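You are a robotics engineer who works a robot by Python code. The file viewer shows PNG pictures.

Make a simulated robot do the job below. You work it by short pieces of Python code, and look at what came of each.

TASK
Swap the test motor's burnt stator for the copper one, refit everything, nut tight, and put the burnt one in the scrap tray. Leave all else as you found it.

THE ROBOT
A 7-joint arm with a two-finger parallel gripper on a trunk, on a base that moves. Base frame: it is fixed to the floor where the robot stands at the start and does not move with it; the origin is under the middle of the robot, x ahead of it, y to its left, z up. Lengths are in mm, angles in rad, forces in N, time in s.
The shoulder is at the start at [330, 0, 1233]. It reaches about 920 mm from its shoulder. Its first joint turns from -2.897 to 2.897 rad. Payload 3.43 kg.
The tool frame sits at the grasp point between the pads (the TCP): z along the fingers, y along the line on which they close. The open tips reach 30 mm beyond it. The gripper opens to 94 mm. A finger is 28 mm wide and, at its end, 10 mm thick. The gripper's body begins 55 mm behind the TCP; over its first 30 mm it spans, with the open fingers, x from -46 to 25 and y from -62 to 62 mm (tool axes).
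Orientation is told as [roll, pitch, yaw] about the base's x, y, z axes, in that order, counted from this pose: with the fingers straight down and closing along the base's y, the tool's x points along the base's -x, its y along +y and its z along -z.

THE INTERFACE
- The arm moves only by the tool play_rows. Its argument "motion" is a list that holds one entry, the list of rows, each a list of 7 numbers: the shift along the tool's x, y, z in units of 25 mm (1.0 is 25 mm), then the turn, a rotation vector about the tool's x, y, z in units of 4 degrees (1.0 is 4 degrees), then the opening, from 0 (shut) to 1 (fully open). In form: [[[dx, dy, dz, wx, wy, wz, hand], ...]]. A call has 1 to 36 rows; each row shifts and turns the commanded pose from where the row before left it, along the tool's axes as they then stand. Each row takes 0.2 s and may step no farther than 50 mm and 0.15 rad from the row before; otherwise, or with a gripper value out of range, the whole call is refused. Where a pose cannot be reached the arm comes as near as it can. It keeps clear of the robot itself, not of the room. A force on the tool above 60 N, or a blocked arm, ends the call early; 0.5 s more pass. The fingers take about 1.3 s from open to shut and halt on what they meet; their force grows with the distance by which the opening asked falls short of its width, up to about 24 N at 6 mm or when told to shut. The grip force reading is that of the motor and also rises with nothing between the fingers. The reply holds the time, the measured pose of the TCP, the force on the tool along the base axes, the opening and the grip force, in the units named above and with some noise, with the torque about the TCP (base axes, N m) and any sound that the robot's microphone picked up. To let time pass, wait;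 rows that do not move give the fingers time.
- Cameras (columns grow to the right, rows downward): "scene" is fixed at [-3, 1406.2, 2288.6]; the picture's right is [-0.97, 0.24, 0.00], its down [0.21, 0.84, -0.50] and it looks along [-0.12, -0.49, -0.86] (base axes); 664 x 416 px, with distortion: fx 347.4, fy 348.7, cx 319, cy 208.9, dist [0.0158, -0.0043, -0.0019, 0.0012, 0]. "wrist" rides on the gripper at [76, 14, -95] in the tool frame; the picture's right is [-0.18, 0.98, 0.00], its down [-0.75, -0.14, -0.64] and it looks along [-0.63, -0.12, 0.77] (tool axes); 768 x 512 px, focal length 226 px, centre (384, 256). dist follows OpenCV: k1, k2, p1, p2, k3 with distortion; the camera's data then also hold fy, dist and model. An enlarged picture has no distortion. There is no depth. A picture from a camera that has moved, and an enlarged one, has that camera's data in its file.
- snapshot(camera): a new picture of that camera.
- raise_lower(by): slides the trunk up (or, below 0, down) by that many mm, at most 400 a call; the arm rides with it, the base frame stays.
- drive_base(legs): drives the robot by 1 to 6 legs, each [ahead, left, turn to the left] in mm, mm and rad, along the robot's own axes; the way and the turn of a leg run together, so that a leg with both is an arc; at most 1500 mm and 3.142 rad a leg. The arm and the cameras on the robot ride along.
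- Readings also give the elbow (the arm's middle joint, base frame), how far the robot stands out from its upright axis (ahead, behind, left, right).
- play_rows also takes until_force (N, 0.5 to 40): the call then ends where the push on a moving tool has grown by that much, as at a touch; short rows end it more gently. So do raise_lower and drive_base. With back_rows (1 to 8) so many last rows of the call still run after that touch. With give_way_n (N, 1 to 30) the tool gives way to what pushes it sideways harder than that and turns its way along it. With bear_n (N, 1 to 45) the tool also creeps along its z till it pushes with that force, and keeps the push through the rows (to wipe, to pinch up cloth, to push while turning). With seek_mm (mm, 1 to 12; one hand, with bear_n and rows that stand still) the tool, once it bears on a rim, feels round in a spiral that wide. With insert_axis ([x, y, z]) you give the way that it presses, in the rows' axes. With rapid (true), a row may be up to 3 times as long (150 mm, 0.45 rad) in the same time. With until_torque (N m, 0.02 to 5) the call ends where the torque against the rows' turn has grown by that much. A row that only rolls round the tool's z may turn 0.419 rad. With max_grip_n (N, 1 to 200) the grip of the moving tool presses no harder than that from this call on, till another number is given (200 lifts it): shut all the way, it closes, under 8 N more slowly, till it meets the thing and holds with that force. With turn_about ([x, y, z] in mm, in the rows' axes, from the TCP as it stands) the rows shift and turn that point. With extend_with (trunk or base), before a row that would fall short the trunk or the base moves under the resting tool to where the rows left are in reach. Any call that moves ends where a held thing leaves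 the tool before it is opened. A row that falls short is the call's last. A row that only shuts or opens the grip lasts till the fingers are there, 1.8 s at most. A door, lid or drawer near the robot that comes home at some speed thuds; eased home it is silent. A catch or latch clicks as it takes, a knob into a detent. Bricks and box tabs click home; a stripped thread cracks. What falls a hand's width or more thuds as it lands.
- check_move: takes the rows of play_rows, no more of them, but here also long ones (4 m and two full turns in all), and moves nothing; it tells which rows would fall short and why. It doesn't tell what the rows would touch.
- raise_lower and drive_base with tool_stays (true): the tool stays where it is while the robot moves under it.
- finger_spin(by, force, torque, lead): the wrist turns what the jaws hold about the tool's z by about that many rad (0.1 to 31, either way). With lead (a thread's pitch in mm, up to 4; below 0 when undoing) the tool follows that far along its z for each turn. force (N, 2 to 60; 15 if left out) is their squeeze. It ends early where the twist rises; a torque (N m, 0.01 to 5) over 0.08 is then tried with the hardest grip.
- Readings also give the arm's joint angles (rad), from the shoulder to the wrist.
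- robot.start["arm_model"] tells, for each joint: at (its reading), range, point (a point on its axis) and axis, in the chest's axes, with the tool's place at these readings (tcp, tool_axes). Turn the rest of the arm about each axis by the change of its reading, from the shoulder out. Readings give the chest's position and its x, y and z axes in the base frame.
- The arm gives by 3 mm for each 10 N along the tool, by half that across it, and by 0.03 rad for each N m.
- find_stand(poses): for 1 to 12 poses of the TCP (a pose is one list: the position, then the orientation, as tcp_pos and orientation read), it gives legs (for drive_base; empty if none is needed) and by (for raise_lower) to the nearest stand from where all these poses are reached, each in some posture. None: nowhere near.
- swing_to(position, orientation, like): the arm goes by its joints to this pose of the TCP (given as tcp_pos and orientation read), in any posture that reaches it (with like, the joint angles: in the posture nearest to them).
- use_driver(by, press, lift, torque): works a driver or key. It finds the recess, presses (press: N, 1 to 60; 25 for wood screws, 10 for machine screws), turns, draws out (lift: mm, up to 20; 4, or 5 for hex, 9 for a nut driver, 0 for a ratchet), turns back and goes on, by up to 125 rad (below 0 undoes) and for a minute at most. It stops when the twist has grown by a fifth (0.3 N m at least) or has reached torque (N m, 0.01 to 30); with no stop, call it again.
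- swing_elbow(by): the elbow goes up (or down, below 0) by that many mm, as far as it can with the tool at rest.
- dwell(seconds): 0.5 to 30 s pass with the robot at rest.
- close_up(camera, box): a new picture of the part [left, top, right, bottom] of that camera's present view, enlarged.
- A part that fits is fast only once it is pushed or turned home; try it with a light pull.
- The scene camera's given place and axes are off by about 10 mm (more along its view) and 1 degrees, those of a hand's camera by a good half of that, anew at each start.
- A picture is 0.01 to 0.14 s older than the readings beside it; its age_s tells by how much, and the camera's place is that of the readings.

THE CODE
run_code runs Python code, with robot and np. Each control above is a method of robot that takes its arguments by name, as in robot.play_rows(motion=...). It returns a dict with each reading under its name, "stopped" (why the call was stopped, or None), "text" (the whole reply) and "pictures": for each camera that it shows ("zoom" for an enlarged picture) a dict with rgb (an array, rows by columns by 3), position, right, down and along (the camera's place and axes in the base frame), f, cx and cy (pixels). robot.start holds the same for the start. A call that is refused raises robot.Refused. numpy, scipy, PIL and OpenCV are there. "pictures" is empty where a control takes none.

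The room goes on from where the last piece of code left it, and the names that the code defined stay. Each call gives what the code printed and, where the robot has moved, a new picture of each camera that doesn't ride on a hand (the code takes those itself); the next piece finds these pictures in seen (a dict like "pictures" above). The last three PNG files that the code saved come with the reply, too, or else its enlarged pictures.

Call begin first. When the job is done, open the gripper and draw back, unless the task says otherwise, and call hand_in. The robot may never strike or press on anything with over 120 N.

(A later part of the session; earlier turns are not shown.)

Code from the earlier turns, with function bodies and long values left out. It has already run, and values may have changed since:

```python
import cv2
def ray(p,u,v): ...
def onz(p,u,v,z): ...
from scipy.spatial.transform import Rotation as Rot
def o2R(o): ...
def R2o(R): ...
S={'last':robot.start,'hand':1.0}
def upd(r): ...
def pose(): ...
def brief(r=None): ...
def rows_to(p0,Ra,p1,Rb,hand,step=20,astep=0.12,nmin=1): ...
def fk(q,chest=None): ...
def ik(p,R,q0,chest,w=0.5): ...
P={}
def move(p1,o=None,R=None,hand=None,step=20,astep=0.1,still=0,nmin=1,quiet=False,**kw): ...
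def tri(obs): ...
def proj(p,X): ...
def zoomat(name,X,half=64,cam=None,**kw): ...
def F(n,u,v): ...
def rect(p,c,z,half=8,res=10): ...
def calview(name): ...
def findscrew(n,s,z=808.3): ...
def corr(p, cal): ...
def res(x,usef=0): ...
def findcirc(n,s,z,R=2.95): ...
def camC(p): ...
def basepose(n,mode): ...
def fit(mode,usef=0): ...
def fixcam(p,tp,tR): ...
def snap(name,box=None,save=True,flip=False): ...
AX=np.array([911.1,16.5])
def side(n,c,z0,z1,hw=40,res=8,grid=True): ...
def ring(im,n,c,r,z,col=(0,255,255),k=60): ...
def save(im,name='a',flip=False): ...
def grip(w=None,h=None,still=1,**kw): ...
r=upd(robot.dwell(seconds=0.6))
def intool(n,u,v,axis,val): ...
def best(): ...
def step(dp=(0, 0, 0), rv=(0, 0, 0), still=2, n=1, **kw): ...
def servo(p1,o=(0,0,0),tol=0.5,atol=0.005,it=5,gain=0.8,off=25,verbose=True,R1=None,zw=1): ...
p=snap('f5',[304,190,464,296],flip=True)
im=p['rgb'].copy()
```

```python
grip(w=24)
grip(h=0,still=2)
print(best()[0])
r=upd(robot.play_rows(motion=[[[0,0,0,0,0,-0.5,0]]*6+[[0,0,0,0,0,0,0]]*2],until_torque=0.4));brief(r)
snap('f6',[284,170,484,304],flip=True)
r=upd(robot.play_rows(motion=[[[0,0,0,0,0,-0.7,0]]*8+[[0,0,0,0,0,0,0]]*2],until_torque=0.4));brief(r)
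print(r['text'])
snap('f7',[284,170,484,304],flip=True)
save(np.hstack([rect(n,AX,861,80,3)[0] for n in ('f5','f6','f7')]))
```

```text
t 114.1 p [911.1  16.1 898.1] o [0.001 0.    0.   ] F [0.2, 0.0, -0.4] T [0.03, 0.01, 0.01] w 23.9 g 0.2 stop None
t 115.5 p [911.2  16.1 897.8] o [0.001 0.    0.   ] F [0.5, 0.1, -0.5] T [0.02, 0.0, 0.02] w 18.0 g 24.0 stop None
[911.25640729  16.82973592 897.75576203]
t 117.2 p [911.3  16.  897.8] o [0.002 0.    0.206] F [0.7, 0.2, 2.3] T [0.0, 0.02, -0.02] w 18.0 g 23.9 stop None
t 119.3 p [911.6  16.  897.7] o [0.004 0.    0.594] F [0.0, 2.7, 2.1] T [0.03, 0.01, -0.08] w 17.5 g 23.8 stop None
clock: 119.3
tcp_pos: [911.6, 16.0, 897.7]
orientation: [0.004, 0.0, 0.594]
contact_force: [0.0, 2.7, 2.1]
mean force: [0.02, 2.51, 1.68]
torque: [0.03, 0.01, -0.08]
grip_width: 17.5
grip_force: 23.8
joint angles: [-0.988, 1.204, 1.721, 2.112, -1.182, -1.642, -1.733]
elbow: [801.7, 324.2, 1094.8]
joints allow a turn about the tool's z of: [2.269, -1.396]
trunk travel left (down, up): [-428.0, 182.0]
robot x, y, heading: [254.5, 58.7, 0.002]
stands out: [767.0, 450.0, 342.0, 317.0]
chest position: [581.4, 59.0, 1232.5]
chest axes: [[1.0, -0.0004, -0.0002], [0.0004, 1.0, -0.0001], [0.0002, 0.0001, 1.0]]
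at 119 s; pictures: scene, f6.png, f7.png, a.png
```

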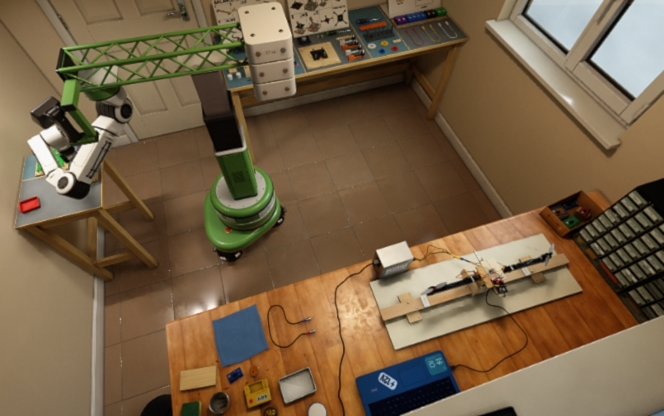

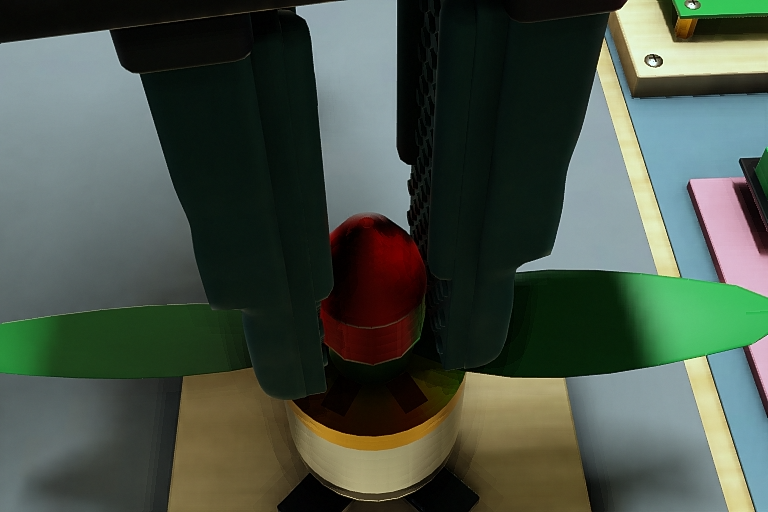

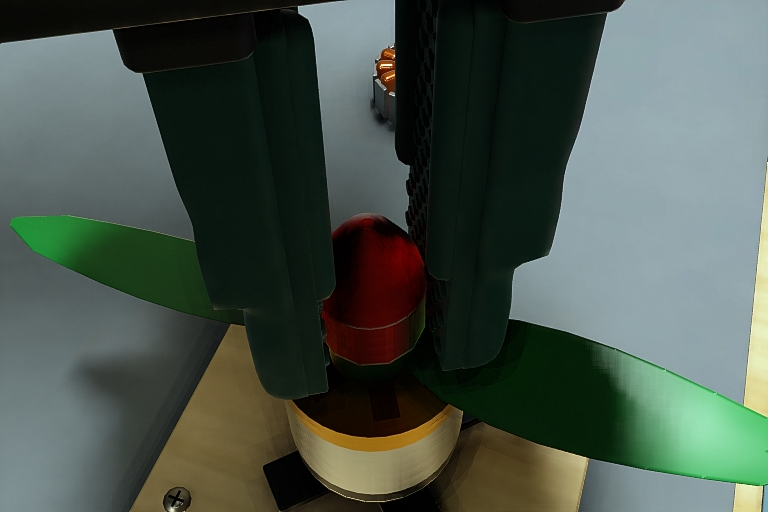

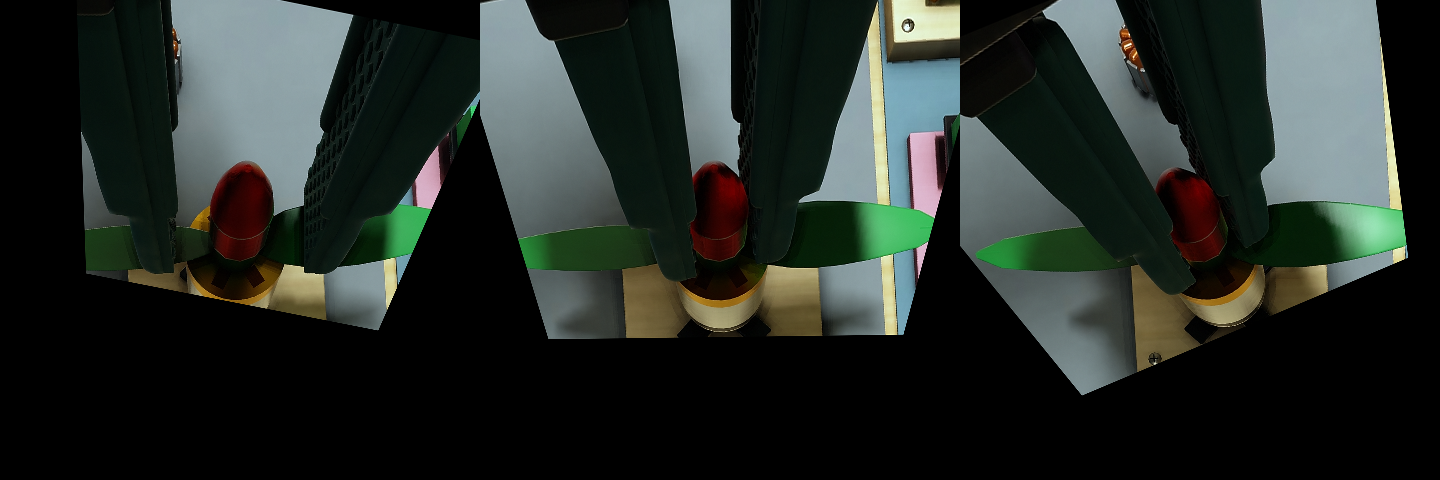

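```python
r=upd(robot.finger_spin(by=-6.3,force=20,lead=-1.0,torque=0.3)); print(r['text'])
S['hand']=r['grip_width']/94
p=snap('f8',[304,190,464,296],flip=True)
print(p['tcp'])
im=p['rgb'].copy()
for r_,z_ in [(9.2,877.5),(9.2,865),(17.7,855.3)]: ring(im,'f8',AX,r_,z_)
save(im,'a',True)
```

```text
clock: 155.6
tcp_pos: [911.4, 15.2, 898.8]
orientation: [0.007, -0.007, 1.654]
contact_force: [0.9, 0.1, -0.4]
mean force: [0.13, 0.17, 0.3]
torque: [0.03, -0.01, 0.04]
grip_width: 27.7
grip_force: 0.0
joint angles: [-1.049, 0.827, 1.478, 2.135, -0.941, -2.012, -2.56]
elbow: [750.6, 277.0, 987.2]
trunk travel left (down, up): [-430.0, 180.0]
robot x, y, heading: [254.5, 58.7, 0.002]
stands out: [768.0, 450.0, 322.0, 317.0]
chest position: [580.6, 59.3, 1234.4]
chest axes: [[1.0, -0.0005, -0.0002], [0.0005, 1.0, -0.0001], [0.0002, 0.0001, 1.0]]
fingers rolled: -6.283
strokes: 4
[911.30030289  16.17082012 898.44413689]
at 156 s; pictures: scene, f8.png, a.png
```

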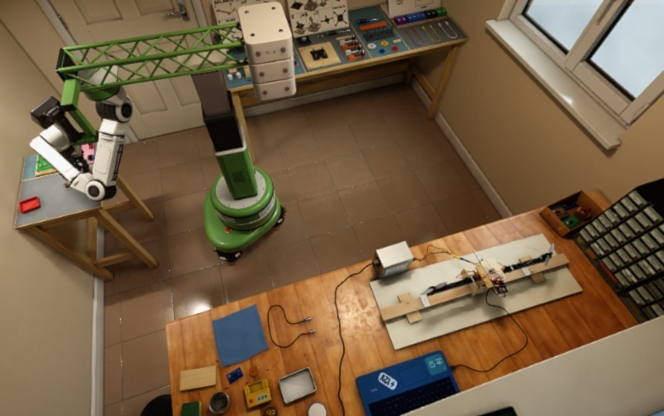

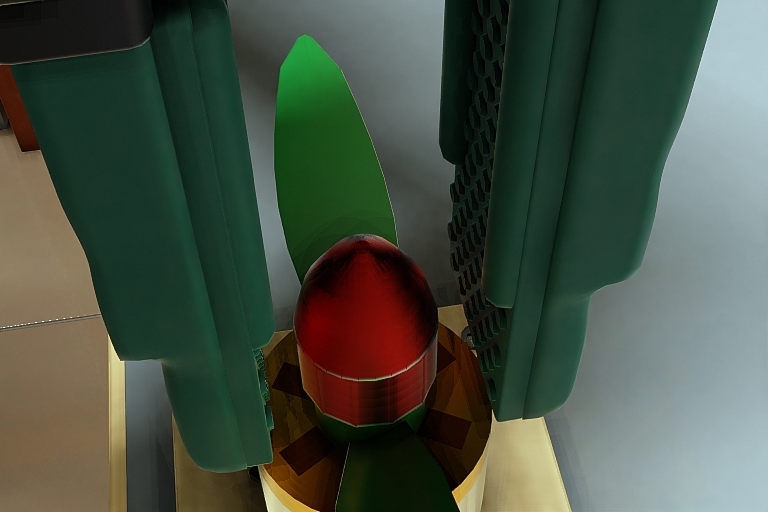

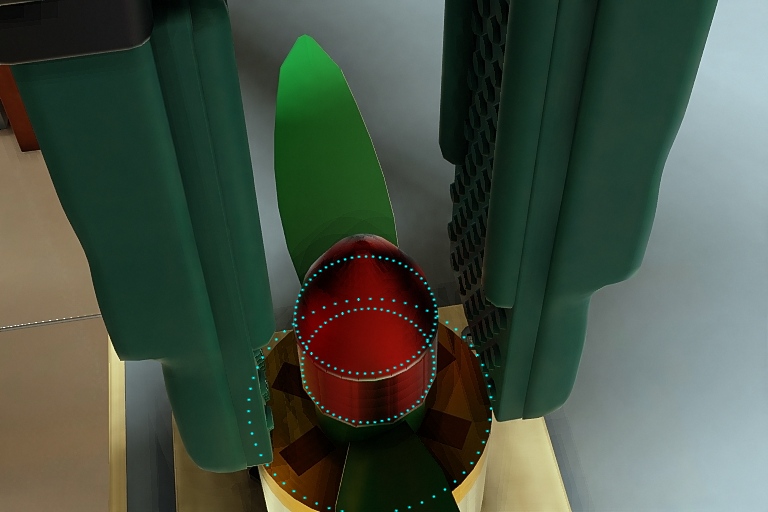

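```python
grip(w=40)
move([911.1,16.5,950],step=10)
r=upd(robot.swing_elbow(by=150));print(r['joint angles'],r['elbow'])
move([911.1,16.5,960],[0,0,0])
print(S['last']['joint angles'],S['last']['elbow'])
def sideview(name,z=870):
    h=S['hand']
    move([825,115,960],[0,-0.75,-0.9],step=30,hand=1.0 if h>0.3 else h)
    move([825,115,z],[0,-0.75,-0.9],still=2)
    zoomat(name,[911,16.5,850],half=72,flip=True,save=False)
sideview('s2')
print(S['last']['joint angles'],S['last']['elbow'])
save(np.hstack([side('s1',AX,835,900,25,12),side('s2',AX,835,900,25,12)]))
```

```text
t 156.6 p [910.8  16.8 899.3] o [ 0.007 -0.007  1.654] F [0.0, -0.4, 0.0] T [-0.03, 0.0, -0.01] w 39.9 g 0.0 stop None
t 158.3 p [912.4  15.7 948.7] o [ 0.007 -0.009  1.654] F [-0.2, -0.3, 0.4] T [0.01, 0.02, -0.04] w 39.9 g 0.1 stop None
[-0.93, 1.463, 1.744, 2.142, -1.391, -1.494, -2.882] [831.7, 333.9, 1189.3]
t 163.5 p [910.2  18.4 962.1] o [ 0.002 -0.001 -0.001] F [0.5, 0.1, 0.6] T [-0.01, -0.03, 0.03] w 39.9 g 0.0 stop None
[-0.942, 1.466, 1.709, 2.164, -1.405, -1.518, -1.232] [825.8, 335.3, 1192.0]
t 166.5 p [824.4 114.  958.6] o [-0.001 -0.754 -0.893] F [0.3, -0.4, 0.2] T [0.03, 0.0, 0.02] w 94.1 g 0.0 stop None
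t 168.3 p [825.2 115.5 869.8] o [ 0.    -0.754 -0.904] F [-0.9, 0.9, 0.7] T [-0.01, 0.01, 0.01] w 94.1 g 0.0 stop None
[-1.902, 1.381, 2.288, 2.25, -1.435, -0.511, 0.712] [488.6, 408.4, 1139.4]
at 168 s; pictures: scene, a.png
```

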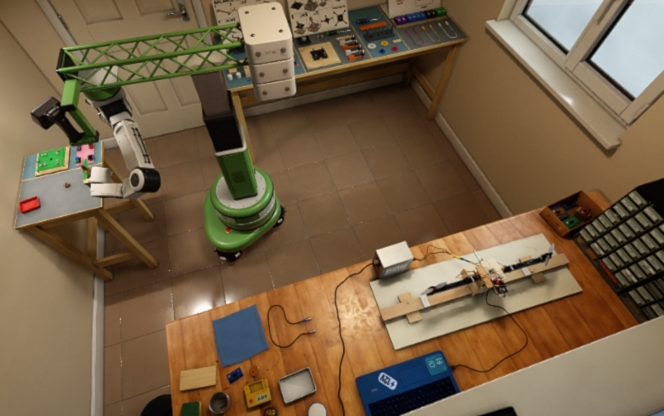

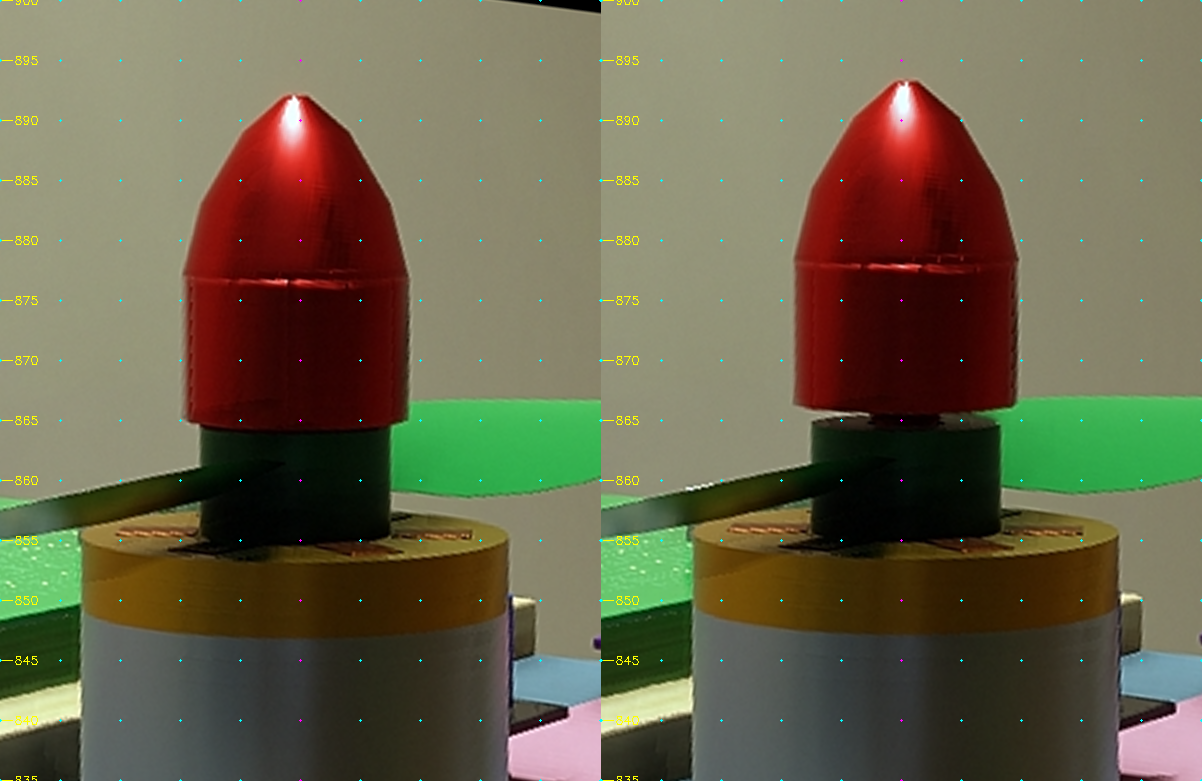

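```python
move([825,115,960],[0,-0.75,-0.9])
move([911.1,16.5,960],[0,0,-0.4],step=30,hand=40/94)
r=upd(robot.swing_elbow(by=60));print(r['joint angles'],r['elbow'])
move([911.1,16.5,915],[0,0,-0.4],step=15,still=1)
move([911.1,16.5,898.8],[0,0,-0.4],step=5,still=1,until_force=4)
servo([911.1,16.5,898.8],[0,0,-0.4],tol=0.7,atol=0.008,it=3)
grip(w=25)
r=upd(robot.finger_spin(by=-18.8,force=15,lead=-1.0,torque=0.3)); print(r['text'])
S['hand']=r['grip_width']/94
p=snap('f8',[304,190,464,296],flip=True)
print(p['tcp'])
```

```text
t 169.7 p [824.9 113.9 962. ] o [-0.007 -0.742 -0.899] F [-0.8, -0.2, -0.2] T [0.02, 0.01, 0.01] w 94.1 g 0.1 stop None
t 171.9 p [912.9  14.4 959.2] o [ 0.005  0.    -0.399] F [0.7, 0.1, -0.4] T [-0.01, 0.0, -0.03] w 39.7 g 0.1 stop None
[-0.935, 1.456, 1.705, 2.157, -1.396, -1.527, -0.834] [826.4, 334.1, 1189.2]
t 173.7 p [910.5  17.6 914.4] o [-0.004 -0.001 -0.4  ] F [-0.1, 0.6, 0.0] T [-0.02, 0.01, 0.01] w 39.7 g 0.1 stop None
t 175.0 p [912.1  17.  899.8] o [ 0.004  0.002 -0.399] F [0.1, 0.7, -0.2] T [0.0, -0.02, -0.02] w 39.7 g 0.0 stop None
  servo 0 [-0.67 -0.61 -0.92] [-0.0043  0.0008 -0.0005]
  servo 1 [ 0.8  -0.51  0.04] [-0.0032  0.0008 -0.0001]
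  servo 2 [-0.34 -0.04 -0.63] [0.0062 0.0004 0.    ]
  servo 3 [ 0.55  0.01 -0.1 ] [-0.0035  0.0013 -0.0007]
t 178.1 p [909.   16.9 898.3] o [ 0.004  0.001 -0.399] F [-0.2, 0.1, 0.8] T [-0.02, -0.04, -0.01] w 24.6 g 0.1 stop None
clock: 245.0
tcp_pos: [911.9, 17.0, 899.2]
orientation: [0.012, -0.001, 1.713]
contact_force: [0.3, 0.4, -0.1]
mean force: [-0.16, -0.32, 0.22]
torque: [-0.03, -0.02, -0.02]
grip_width: 29.8
grip_force: 0.1
joint angles: [-1.056, 0.824, 1.48, 2.131, -0.946, -2.007, -2.615]
elbow: [747.6, 279.0, 987.3]
trunk travel left (down, up): [-432.0, 178.0]
robot x, y, heading: [254.5, 58.7, 0.002]
stands out: [769.0, 450.0, 322.0, 317.0]
chest position: [581.1, 59.7, 1237.1]
chest axes: [[1.0, -0.0005, -0.0002], [0.0005, 1.0, -0.0001], [0.0002, 0.0001, 1.0]]
fingers rolled: -11.519
strokes: 8
[911.72314868  17.05096616 899.38489169]
at 245 s; pictures: scene, f8.png
```

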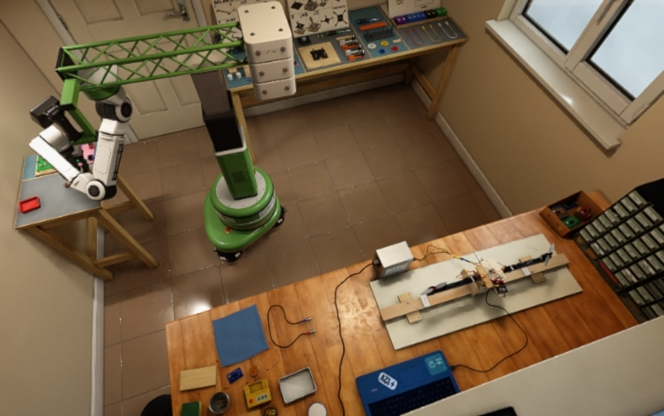

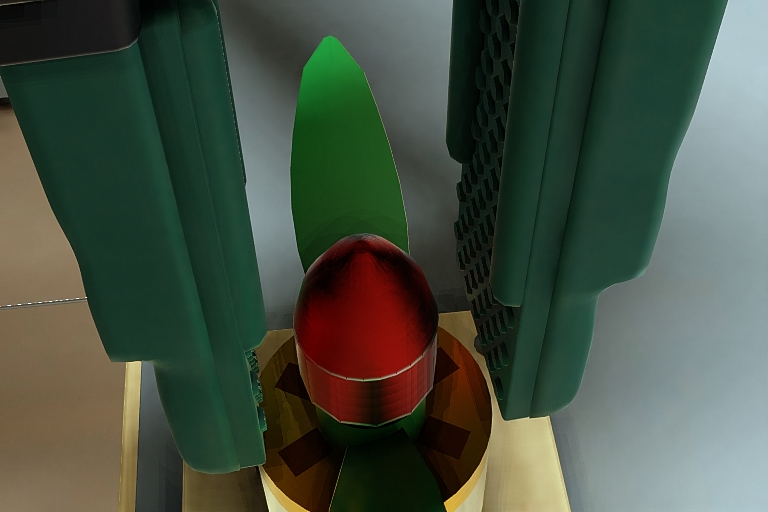

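```python
r=upd(robot.finger_spin(by=-12,force=15,lead=-1.0,torque=0.3)); print(r['text'])
p=snap('f8',[304,190,464,296],flip=True)
print(p['tcp'])
```

```text
clock: 284.4
tcp_pos: [910.8, 16.5, 907.6]
orientation: [0.002, 0.007, 1.725]
contact_force: [0.4, -0.9, 0.4]
torque: [0.0, 0.04, -0.02]
grip_width: 17.3
grip_force: 14.1
joint angles: [-1.045, 0.906, 1.515, 2.142, -1.011, -1.946, -2.693]
elbow: [758.0, 294.9, 1008.6]
trunk travel left (down, up): [-431.0, 179.0]
robot x, y, heading: [254.5, 58.7, 0.002]
stands out: [767.0, 450.0, 322.0, 317.0]
chest position: [580.6, 60.3, 1235.3]
chest axes: [[1.0, -0.0005, -0.0002], [0.0005, 1.0, -0.0001], [0.0002, 0.0001, 1.0]]
fingers rolled: -9.425
strokes: 4
stopped: it has come off its thread and is still held
[911.0456275   16.40037578 907.50402791]
at 284 s; pictures: scene, f8.png
```

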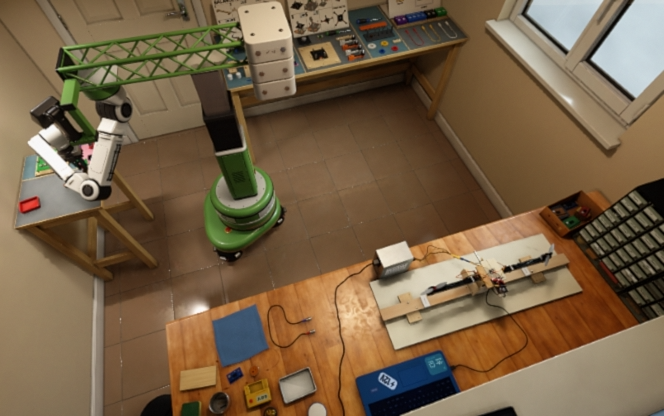

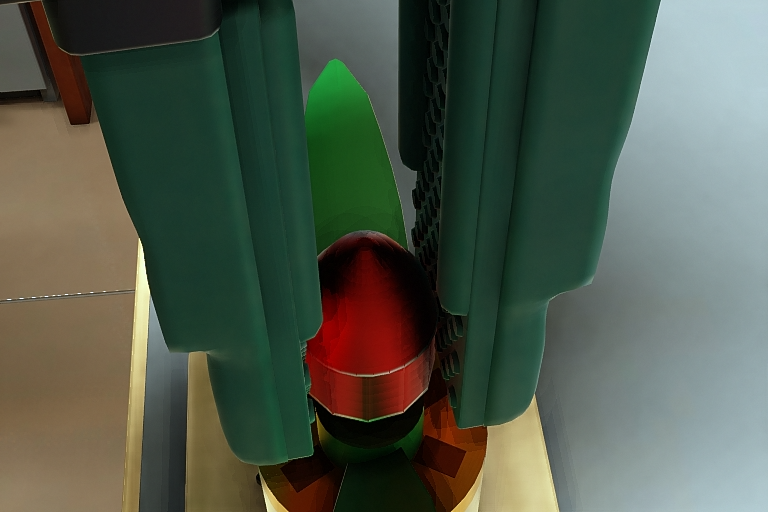

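```python
S['hand']=0.0
p,R=pose()
move(p+[0,0,30],step=5,until_force=4,max_grip_n=15)
move(p+[0,0,55],step=15)
r=upd(robot.swing_elbow(by=150));print(r['joint angles'],r['elbow'])
move([911,16.5,960],[0,0,0],still=2)
snap('n1',[304,150,464,300],flip=True)
move([905,210,940],[0,0,0])
move([905,210,845],[0,0,0],still=2)
servo([905,210,840],tol=1,atol=0.006,it=2)
snap('n2',[304,190,464,296],flip=True)
```

```text
t 286.1 p [911.   15.5 936.1] o [0.002 0.007 1.725] F [0.2, 0.1, 0.4] T [-0.01, 0.03, -0.03] w 17.3 g 13.9 stop None
t 286.9 p [910.5  18.1 963.5] o [0.001 0.007 1.725] F [0.6, 0.0, 0.0] T [0.01, 0.02, -0.01] w 17.3 g 14.0 stop None
[-0.949, 1.457, 1.702, 2.162, -1.407, -1.52, -2.95] [826.1, 338.5, 1188.9]
t 292.1 p [911.7  15.6 960.2] o [0.    0.001 0.003] F [0.5, -0.1, -0.6] T [0.04, 0.04, 0.0] w 17.3 g 14.0 stop None
t 294.7 p [906.4 211.7 939.9] o [ 0.002 -0.003 -0.005] F [0.8, 0.1, 0.3] T [0.02, -0.03, 0.01] w 17.3 g 13.8 stop None
t 296.3 p [905.4 207.7 843.6] o [0.004 0.    0.004] F [-0.3, 0.3, -0.4] T [0.03, 0.01, -0.01] w 17.3 g 14.7 stop None
  servo 0 [-0.22  2.05 -4.34] [-0.0044  0.0003 -0.0037]
  servo 1 [ 1.2   0.09 -1.98] [ 0.0055 -0.0027  0.0029]
  servo 2 [-0.17  0.08 -0.17] [ 0.0056 -0.0021  0.0032]
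at 298 s; pictures: scene, n1.png, n2.png
```

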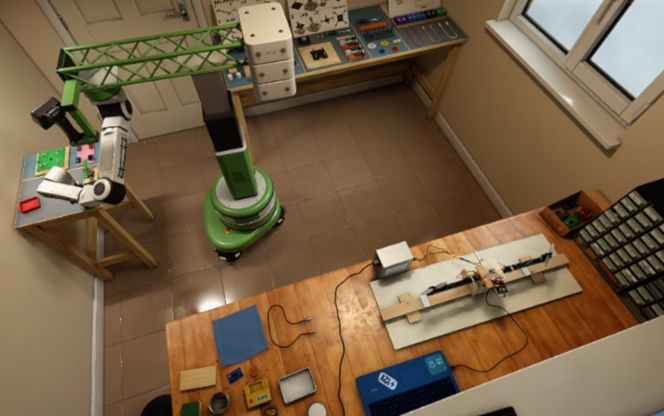

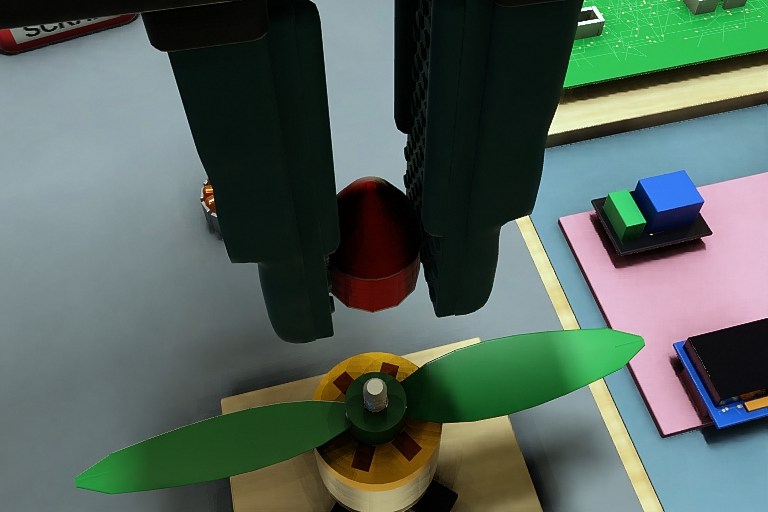

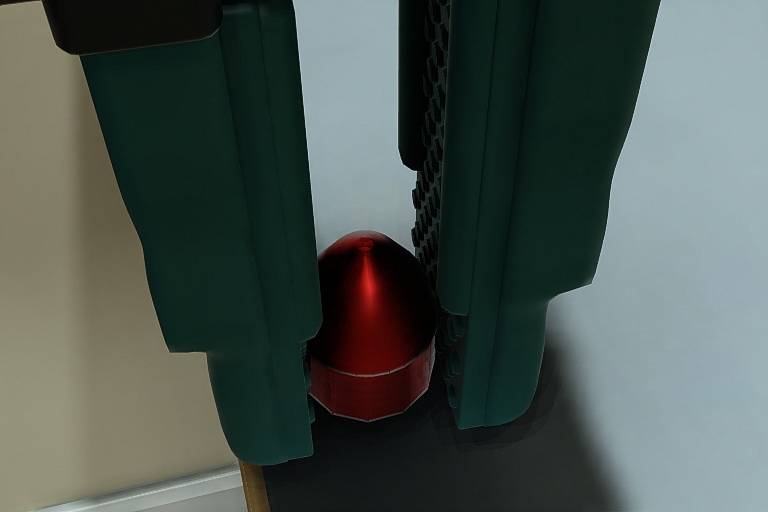

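```python
print(onz(P['n2'],767-255,511-490,800))
move([905,170,1000],[0,0,0])
move([1000,100,1050],[0,0,0],still=2)
snap('m1',save=False)
im,X,Y=rect('m1',[1040,50],800,260,1.6); im=im.copy()
for x in range(800,1300,50):
    r_=int((X[0,0]-x)*1.6); cv2.line(im,(0,r_),(im.shape[1],r_),(255,255,0),1); cv2.putText(im,str(x),(0,r_-2),0,0.4,(255,255,0),1)
for y in range(-200,310,50):
    c_=int((Y[0,0]-y)*1.6); cv2.line(im,(c_,0),(c_,im.shape[0]),(255,255,0),1); cv2.putText(im,str(y),(c_+2,12),0,0.4,(255,255,0),1)
save(im)
```

```text
[892.72616595 227.66954197 800.        ]
t 300.1 p [903.  167.9 998.8] o [ 0.002 -0.008  0.006] F [-0.1, -0.4, -0.2] T [-0.01, -0.03, 0.01] w 17.3 g 14.1 stop None
t 301.9 p [1001.3  100.2 1051.3] o [ 0.003  0.002 -0.004] F [0.0, -0.8, -0.3] T [0.01, 0.06, 0.0] w 17.3 g 13.7 stop None
at 302 s; pictures: scene, a.png
```

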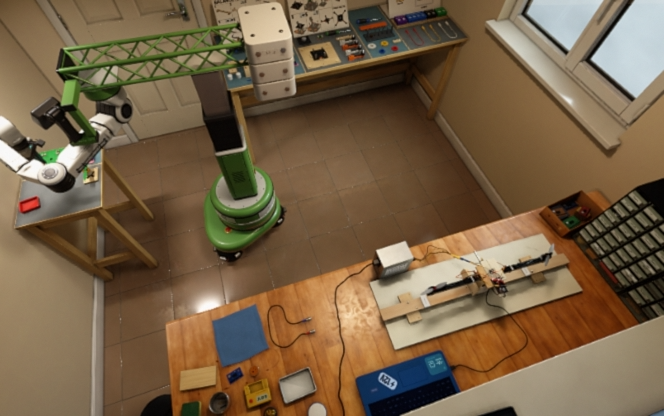

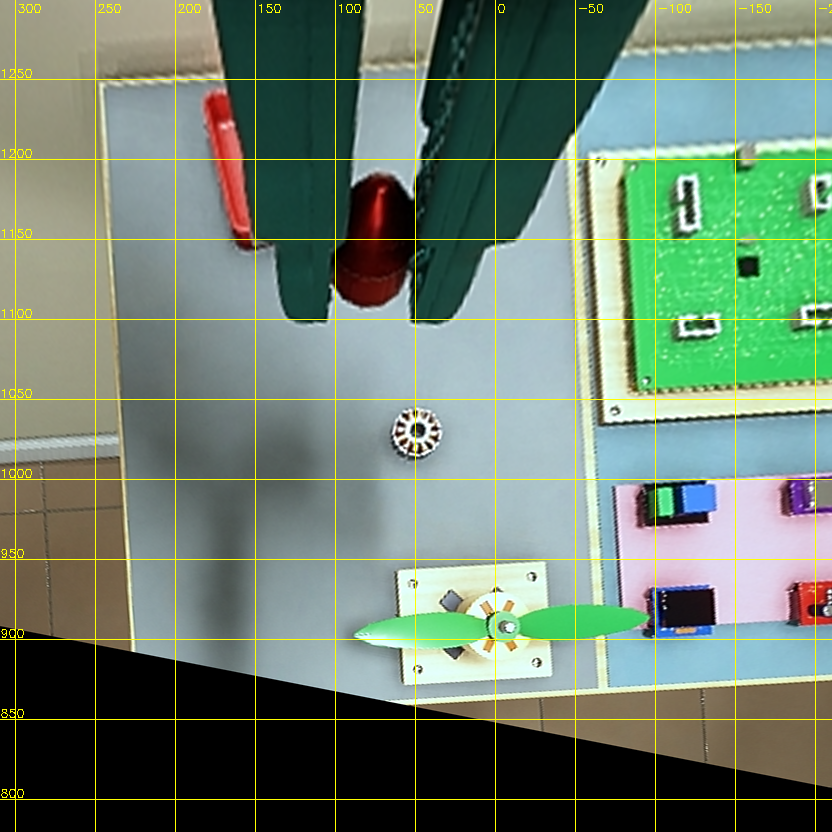

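```python
move([920,150,900],[0,0,0],step=25)
move([920,150,842],[0,0,0],step=15,still=1)
servo([920,150,840],tol=1,atol=0.006,it=2)
r=step((0,0,-14),n=14,still=0,until_force=2.5);brief(r)
r=upd(robot.dwell(seconds=0.6));brief(r)
p=snap('n3',[304,190,464,296],flip=True);print(p['tcp'])
```

```text
t 304.0 p [919.4 149.8 898.8] o [0.002 0.001 0.005] F [0.1, -0.1, 0.3] T [-0.01, -0.02, 0.01] w 17.3 g 14.0 stop None
t 305.3 p [920.9 149.4 842.2] o [ 0.003  0.002 -0.003] F [-0.6, -0.2, 0.6] T [0.01, -0.02, -0.03] w 17.3 g 14.2 stop None
  servo 0 [-0.63  0.69 -1.92] [-0.0021 -0.0024  0.0034]
  servo 1 [-0.65  0.28 -0.39] [0.     0.0052 0.0042]
  servo 2 [ 0.48  0.3  -0.78] [ 0.0076 -0.0046 -0.0044]
t 309.3 p [920.7 151.4 832.5] o [-0.009  0.005  0.005] F [0.4, 0.4, 0.8] T [0.01, 0.01, 0.0] w 17.3 g 14.1 stop stopped in row 10: the force on the tool changed by as much as was asked; the commanded pose now lies on the row's line, as far along as the tool got
t 309.9 p [920.7 151.4 832.5] o [-0.009  0.005  0.005] F [-0.5, -0.4, 1.4] T [-0.01, 0.05, 0.02] w 17.3 g 13.5 stop None
[919.97687696 151.64033984 832.82763309]
at 310 s; pictures: scene, n3.png
```

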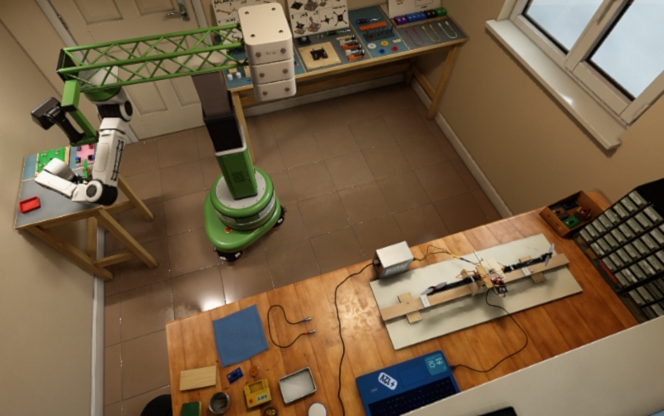

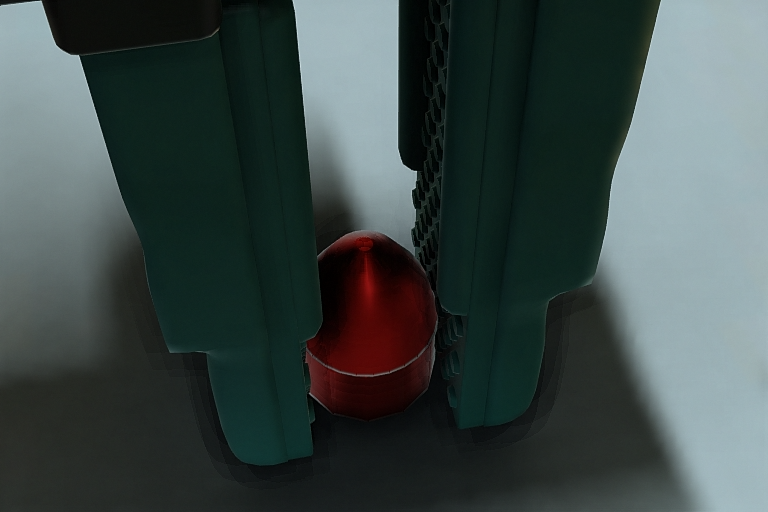

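```python
grip(w=32)
NUT=best()[0].copy(); print(NUT)
snap('n4',[304,190,464,296],flip=True,save=False)
p,R=pose()
move(p+[0,0,40],step=8)
move([920,150,930],[0,0,0],still=2)
snap('n5',[284,130,484,300],flip=True)
YP=-np.pi/2+0.053
move([911.1,16.5,930],[0,0,YP],still=2)
print(S['last']['joint angles'],S['last']['elbow'])
snap('p1',[304,130,464,290],flip=True)
save(rect('p1',AX,861,40,10)[0])
```

```text
t 310.9 p [920.2 150.  832. ] o [-0.009  0.005  0.005] F [-0.2, -0.5, 0.7] T [0.04, -0.01, 0.01] w 31.5 g 0.1 stop None
[920.12033033 150.08858992 831.87471539]
t 312.2 p [919.6 150.6 871.1] o [-0.009  0.005  0.005] F [-0.5, 0.0, -0.3] T [0.01, 0.0, 0.0] w 31.5 g 0.1 stop None
t 313.3 p [920.4 149.1 931.8] o [ 0.011 -0.005 -0.001] F [-0.2, 0.8, -0.2] T [0.0, 0.02, 0.03] w 31.5 g 0.1 stop None
t 317.0 p [911.   15.  929.5] o [-0.003 -0.003 -1.522] F [0.9, -0.3, -0.3] T [-0.01, -0.01, -0.02] w 31.5 g 0.1 stop None
[-0.948, 1.398, 1.754, 2.14, -1.33, -1.51, 0.307] [823.7, 334.7, 1161.4]
at 317 s; pictures: scene, n5.png, p1.png, a.png
```

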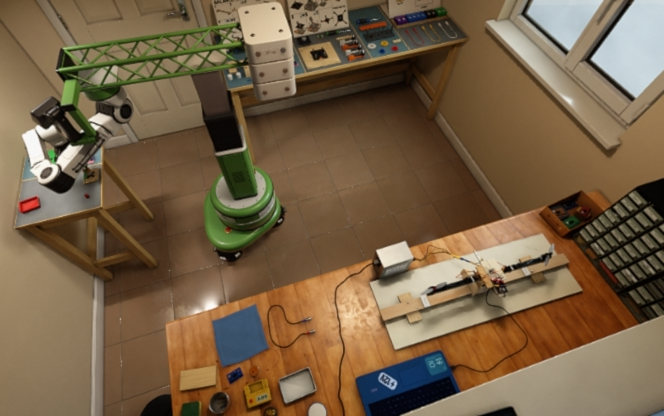

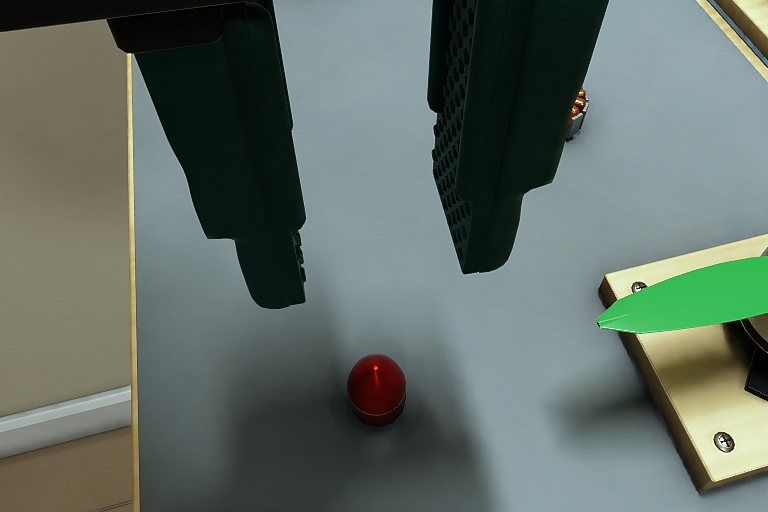

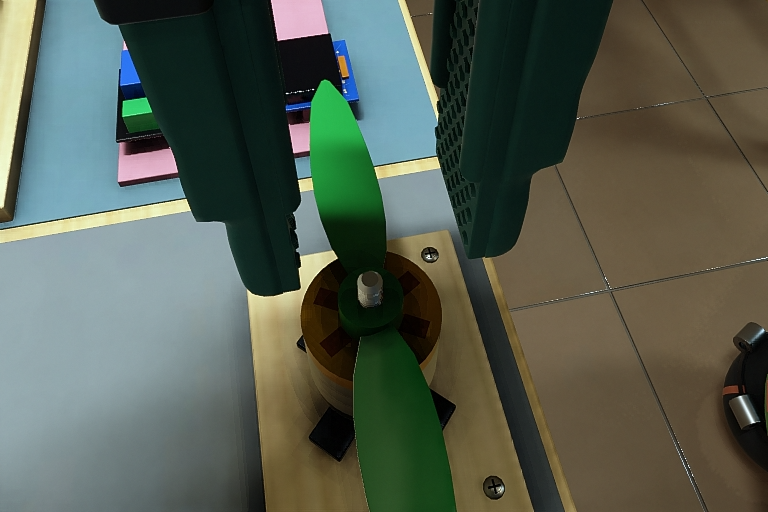

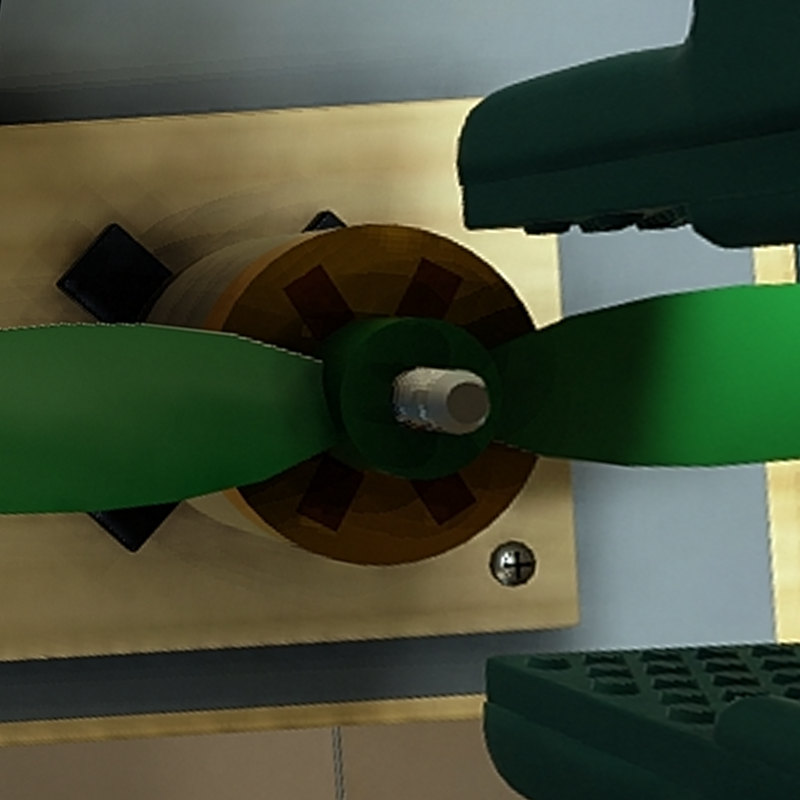

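```python
move([911.1,16.5,900],[0,0,YP],step=10,still=1)
servo([911.1,16.5,895],[0,0,YP],tol=0.7,atol=0.008,it=3)
p,R=best()
r=step((0,0,887.2-p[2]),n=5,until_force=3);brief(r)
print(best()[0])
grip(w=22)
grip(h=0,still=2,max_grip_n=15)
p=snap('p2',[304,190,464,296],flip=True);print(p['tcp'],R2o(p['tR']))
im=p['rgb'].copy()
for r_,z_ in [(8,865),(2.2,874),(17.7,855.3)]: ring(im,'p2',AX,r_,z_,k=30)
save(im,'a',True)
```

```text
t 318.0 p [911.9  16.6 899. ] o [-0.004 -0.002 -1.514] F [-0.1, 0.2, -0.3] T [0.01, 0.0, 0.02] w 31.5 g 0.2 stop None
  servo 0 [-0.55 -0.57 -4.85] [ 0.0041 -0.0038 -0.0039]
  servo 1 [ 1.64 -0.89 -1.32] [-0.0012  0.0067 -0.0047]
  servo 2 [ 0.23  0.12 -0.46] [-0.0038 -0.0021  0.0043]
t 321.0 p [910.6  16.8 887.7] o [-0.001  0.004 -1.521] F [-0.2, 0.7, 0.5] T [0.0, -0.04, -0.01] w 31.5 g 0.0 stop None
[911.10415513  16.22857101 887.6567116 ]
t 322.0 p [910.9  16.8 887.9] o [-0.001  0.004 -1.521] F [-0.3, 0.1, 0.6] T [0.02, 0.0, -0.02] w 22.5 g 0.0 stop None
t 323.2 p [910.7  16.9 887.8] o [-0.003  0.004 -1.521] F [-1.0, -0.4, 1.3] T [-0.02, 0.01, -0.01] w 15.2 g 14.3 stop None
[910.8704243   16.25199159 887.53210031] [-0.00303503  0.00374944 -1.52127722]
at 323 s; pictures: scene, p2.png, a.png
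```

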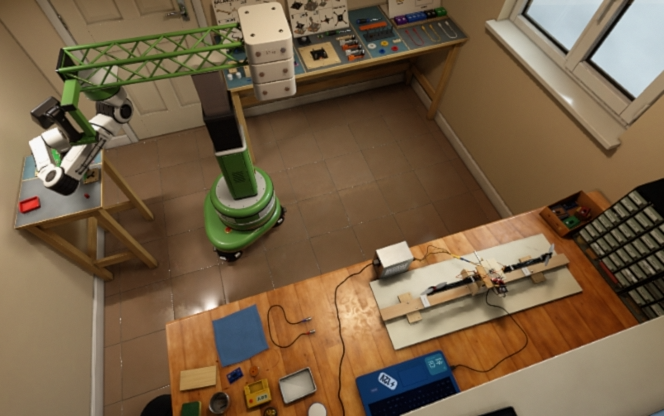

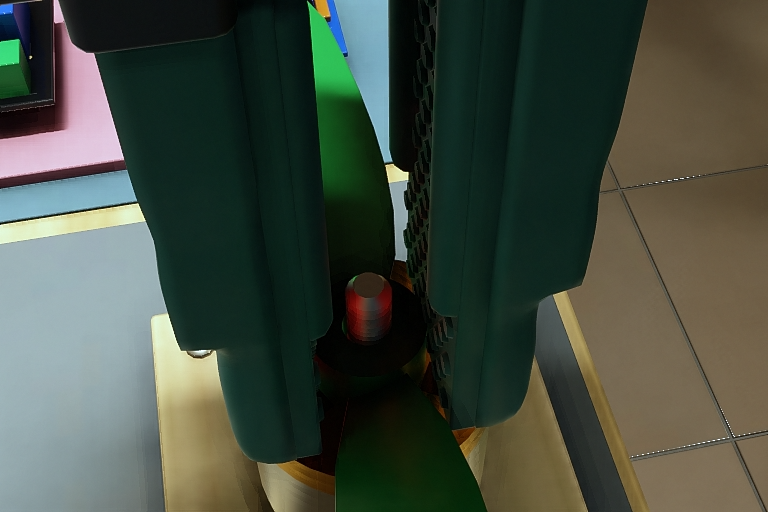

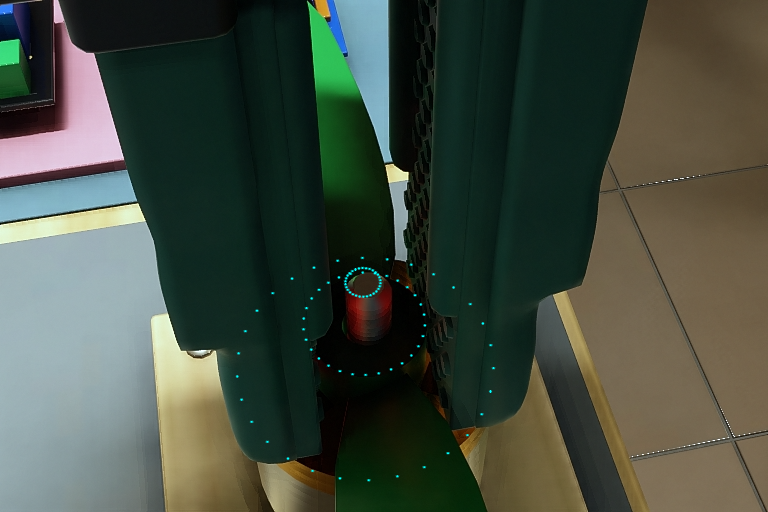

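```python
r=step((0,0,26),n=13,until_force=6);brief(r)
p=snap('p3',[304,170,464,296],flip=True);print(p['tcp'])
```

```text
t 326.4 p [911.5  15.6 913. ] o [-0.001  0.004 -1.521] F [0.0, -0.6, 0.1] T [0.01, 0.02, 0.01] w 15.2 g 14.0 stop None
[911.15664366  15.87092565 912.62930227]
at 326 s; pictures: scene, p3.png
```

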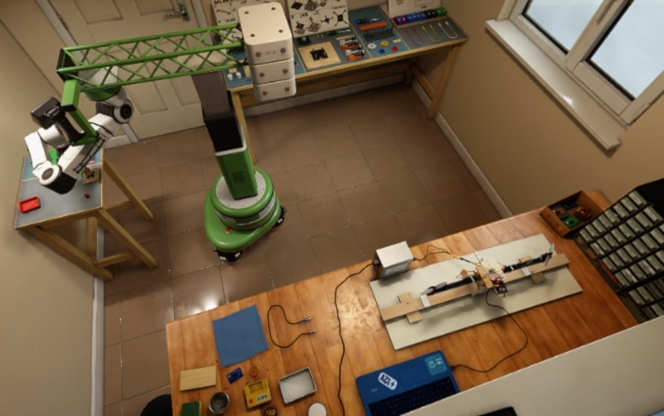

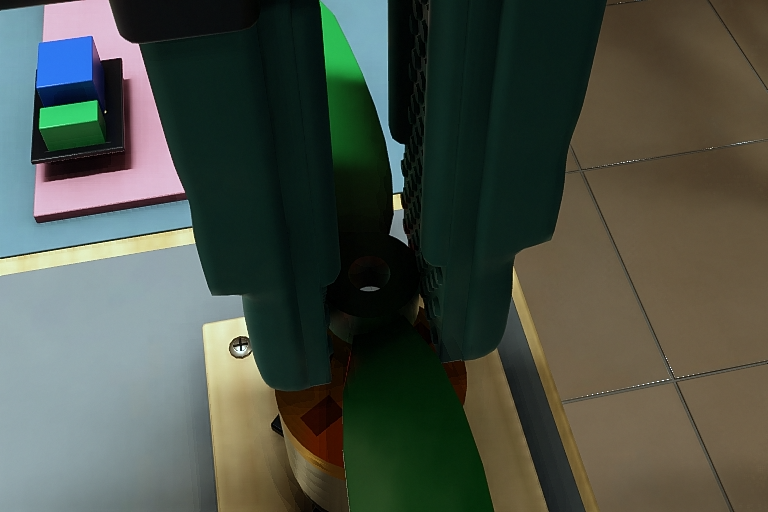

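```python
snap('p3ref',[304,190,464,296],save=False)
move([911,16.5,940],[0,0,YP])
move([1090,70,930],[0,0,YP])
move([1090,70,870],[0,0,YP],still=2)
print(S['last']['joint angles'],S['last']['elbow'])
snap('p4',flip=True)
```

```text
t 327.3 p [911.3  18.4 940.5] o [-0.005 -0.005 -1.522] F [-0.4, 1.0, -0.8] T [0.03, 0.0, 0.0] w 15.2 g 14.4 stop None
t 329.9 p [1090.5   70.1  931.5] o [ 0.007 -0.001 -1.514] F [0.4, -0.4, -0.4] T [0.0, -0.03, 0.04] w 15.2 g 14.2 stop None
t 331.1 p [1088.8   70.6  868.2] o [-0.005  0.    -1.513] F [0.2, -0.7, -0.1] T [0.01, -0.06, 0.03] w 15.2 g 13.7 stop None
[-0.806, 1.335, 1.728, 1.443, -1.358, -1.393, 0.838] [855.4, 293.4, 1140.9]
at 331 s; pictures: scene, p4.png
```

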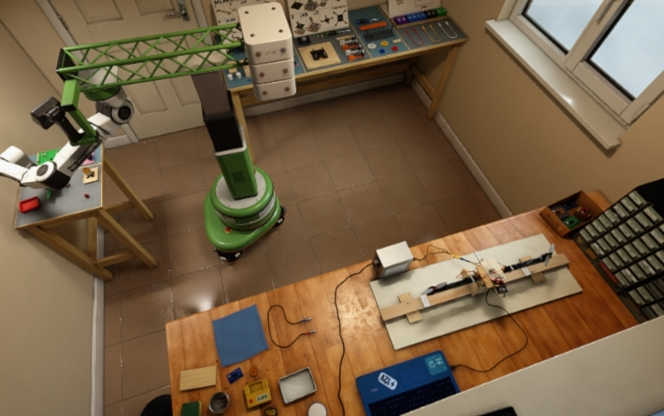

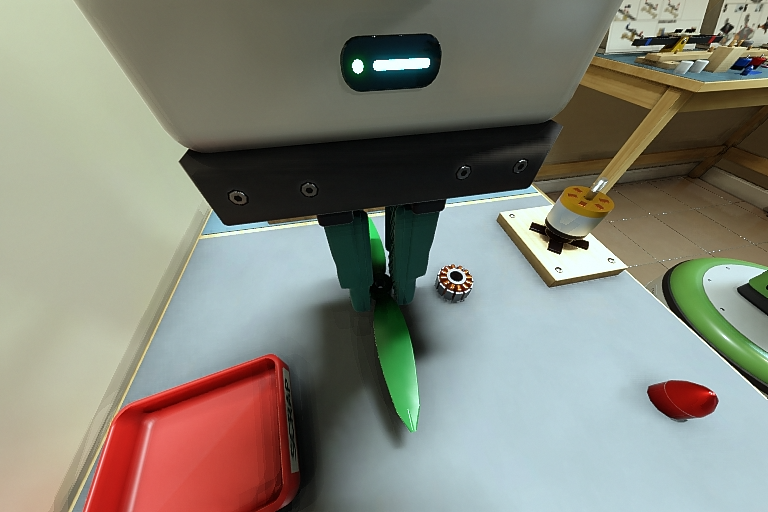

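```python
move([1090,70,841],[0,0,YP],step=10,still=1)
servo([1090,70,840],[0,0,YP],tol=1,atol=0.006,it=2)
r=step((0,0,-13),n=13,still=0,until_force=2.5);brief(r)
r=upd(robot.dwell(seconds=0.6));brief(r)
p=snap('p5',[304,190,464,296],flip=True);print(p['tcp'])
```

```text
t 332.2 p [1091.3   69.4  840.1] o [ 0.001 -0.003 -1.524] F [-0.2, -0.2, -0.6] T [0.0, 0.01, -0.02] w 15.2 g 14.7 stop None
  servo 0 [-1.07  0.84 -1.14] [0.0023 0.0025 0.0056]
  servo 1 [ 0.54  0.45 -0.6 ] [0.0025 0.0026 0.0065]
  servo 2 [ 0.42  0.27 -1.13] [-0.0087 -0.0028 -0.0034]
t 336.4 p [1090.9   69.7  831.6] o [-0.002  0.007 -1.513] F [-0.8, 0.1, 2.5] T [0.0, 0.02, 0.04] w 15.2 g 14.0 stop stopped in row 11: the force on the tool changed by as much as was asked; the commanded pose now lies on the row's line, as far along as the tool got
t 337.0 p [1091.    69.7  831.6] o [-0.002  0.007 -1.515] F [-0.5, -0.1, 1.6] T [-0.01, 0.0, 0.03] w 15.2 g 14.4 stop None
[1090.63354134   69.54175335  831.19981574]
at 337 s; pictures: scene, p5.png
```

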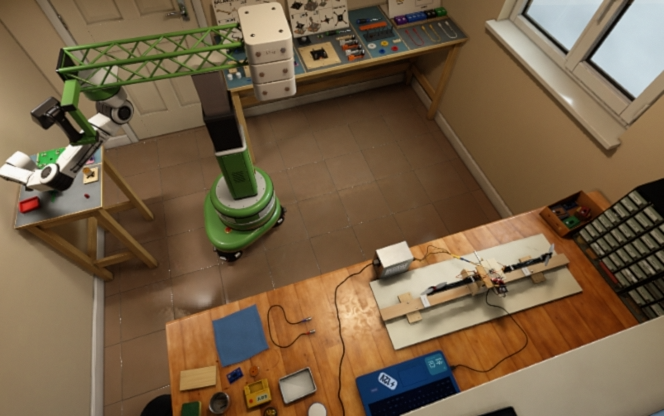

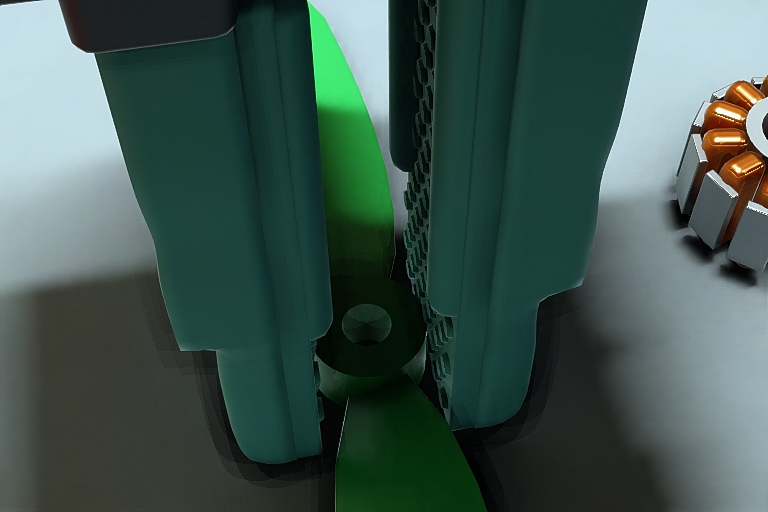

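```python
grip(w=30)
PROP=best()[0].copy(); print(PROP)
snap('p6',[304,190,464,296],flip=True,save=False)
p,R=pose()
move(p+[0,0,30],step=8)
move([1090,70,930],[0,0,YP],still=2)
snap('p7',[284,100,484,300],flip=True)
move([911.1,16.5,930],[0,0,0],hand=60/94,still=2)
print(S['last']['joint angles'],S['last']['elbow'])
snap('b1',[320,160,448,246],flip=True)
save(rect('b1',AX,855.3,30,12)[0])
```

```text
t 337.9 p [1091.1   69.8  831.1] o [-0.004  0.007 -1.513] F [-0.6, 0.2, 0.5] T [-0.02, -0.02, -0.02] w 30.0 g 0.0 stop None
[1090.71915463   69.64249996  830.70072362]
t 339.3 p [1089.6   70.2  862.2] o [-0.002  0.007 -1.513] F [-0.6, 0.1, -0.1] T [0.03, 0.02, 0.0] w 30.0 g 0.1 stop None
t 340.6 p [1090.2   68.9  930.9] o [ 0.003 -0.004 -1.514] F [0.1, -0.4, -0.8] T [0.01, 0.0, -0.02] w 30.0 g 0.1 stop None
t 344.3 p [911.6  20.  928.5] o [-0.002 -0.001 -0.002] F [0.1, 0.6, -0.8] T [-0.02, -0.02, 0.0] w 60.1 g 0.1 stop None
[-0.991, 1.243, 1.655, 2.149, -1.25, -1.677, -1.148] [805.0, 330.5, 1110.0]
at 344 s; pictures: scene, p7.png, b1.png, a.png
```

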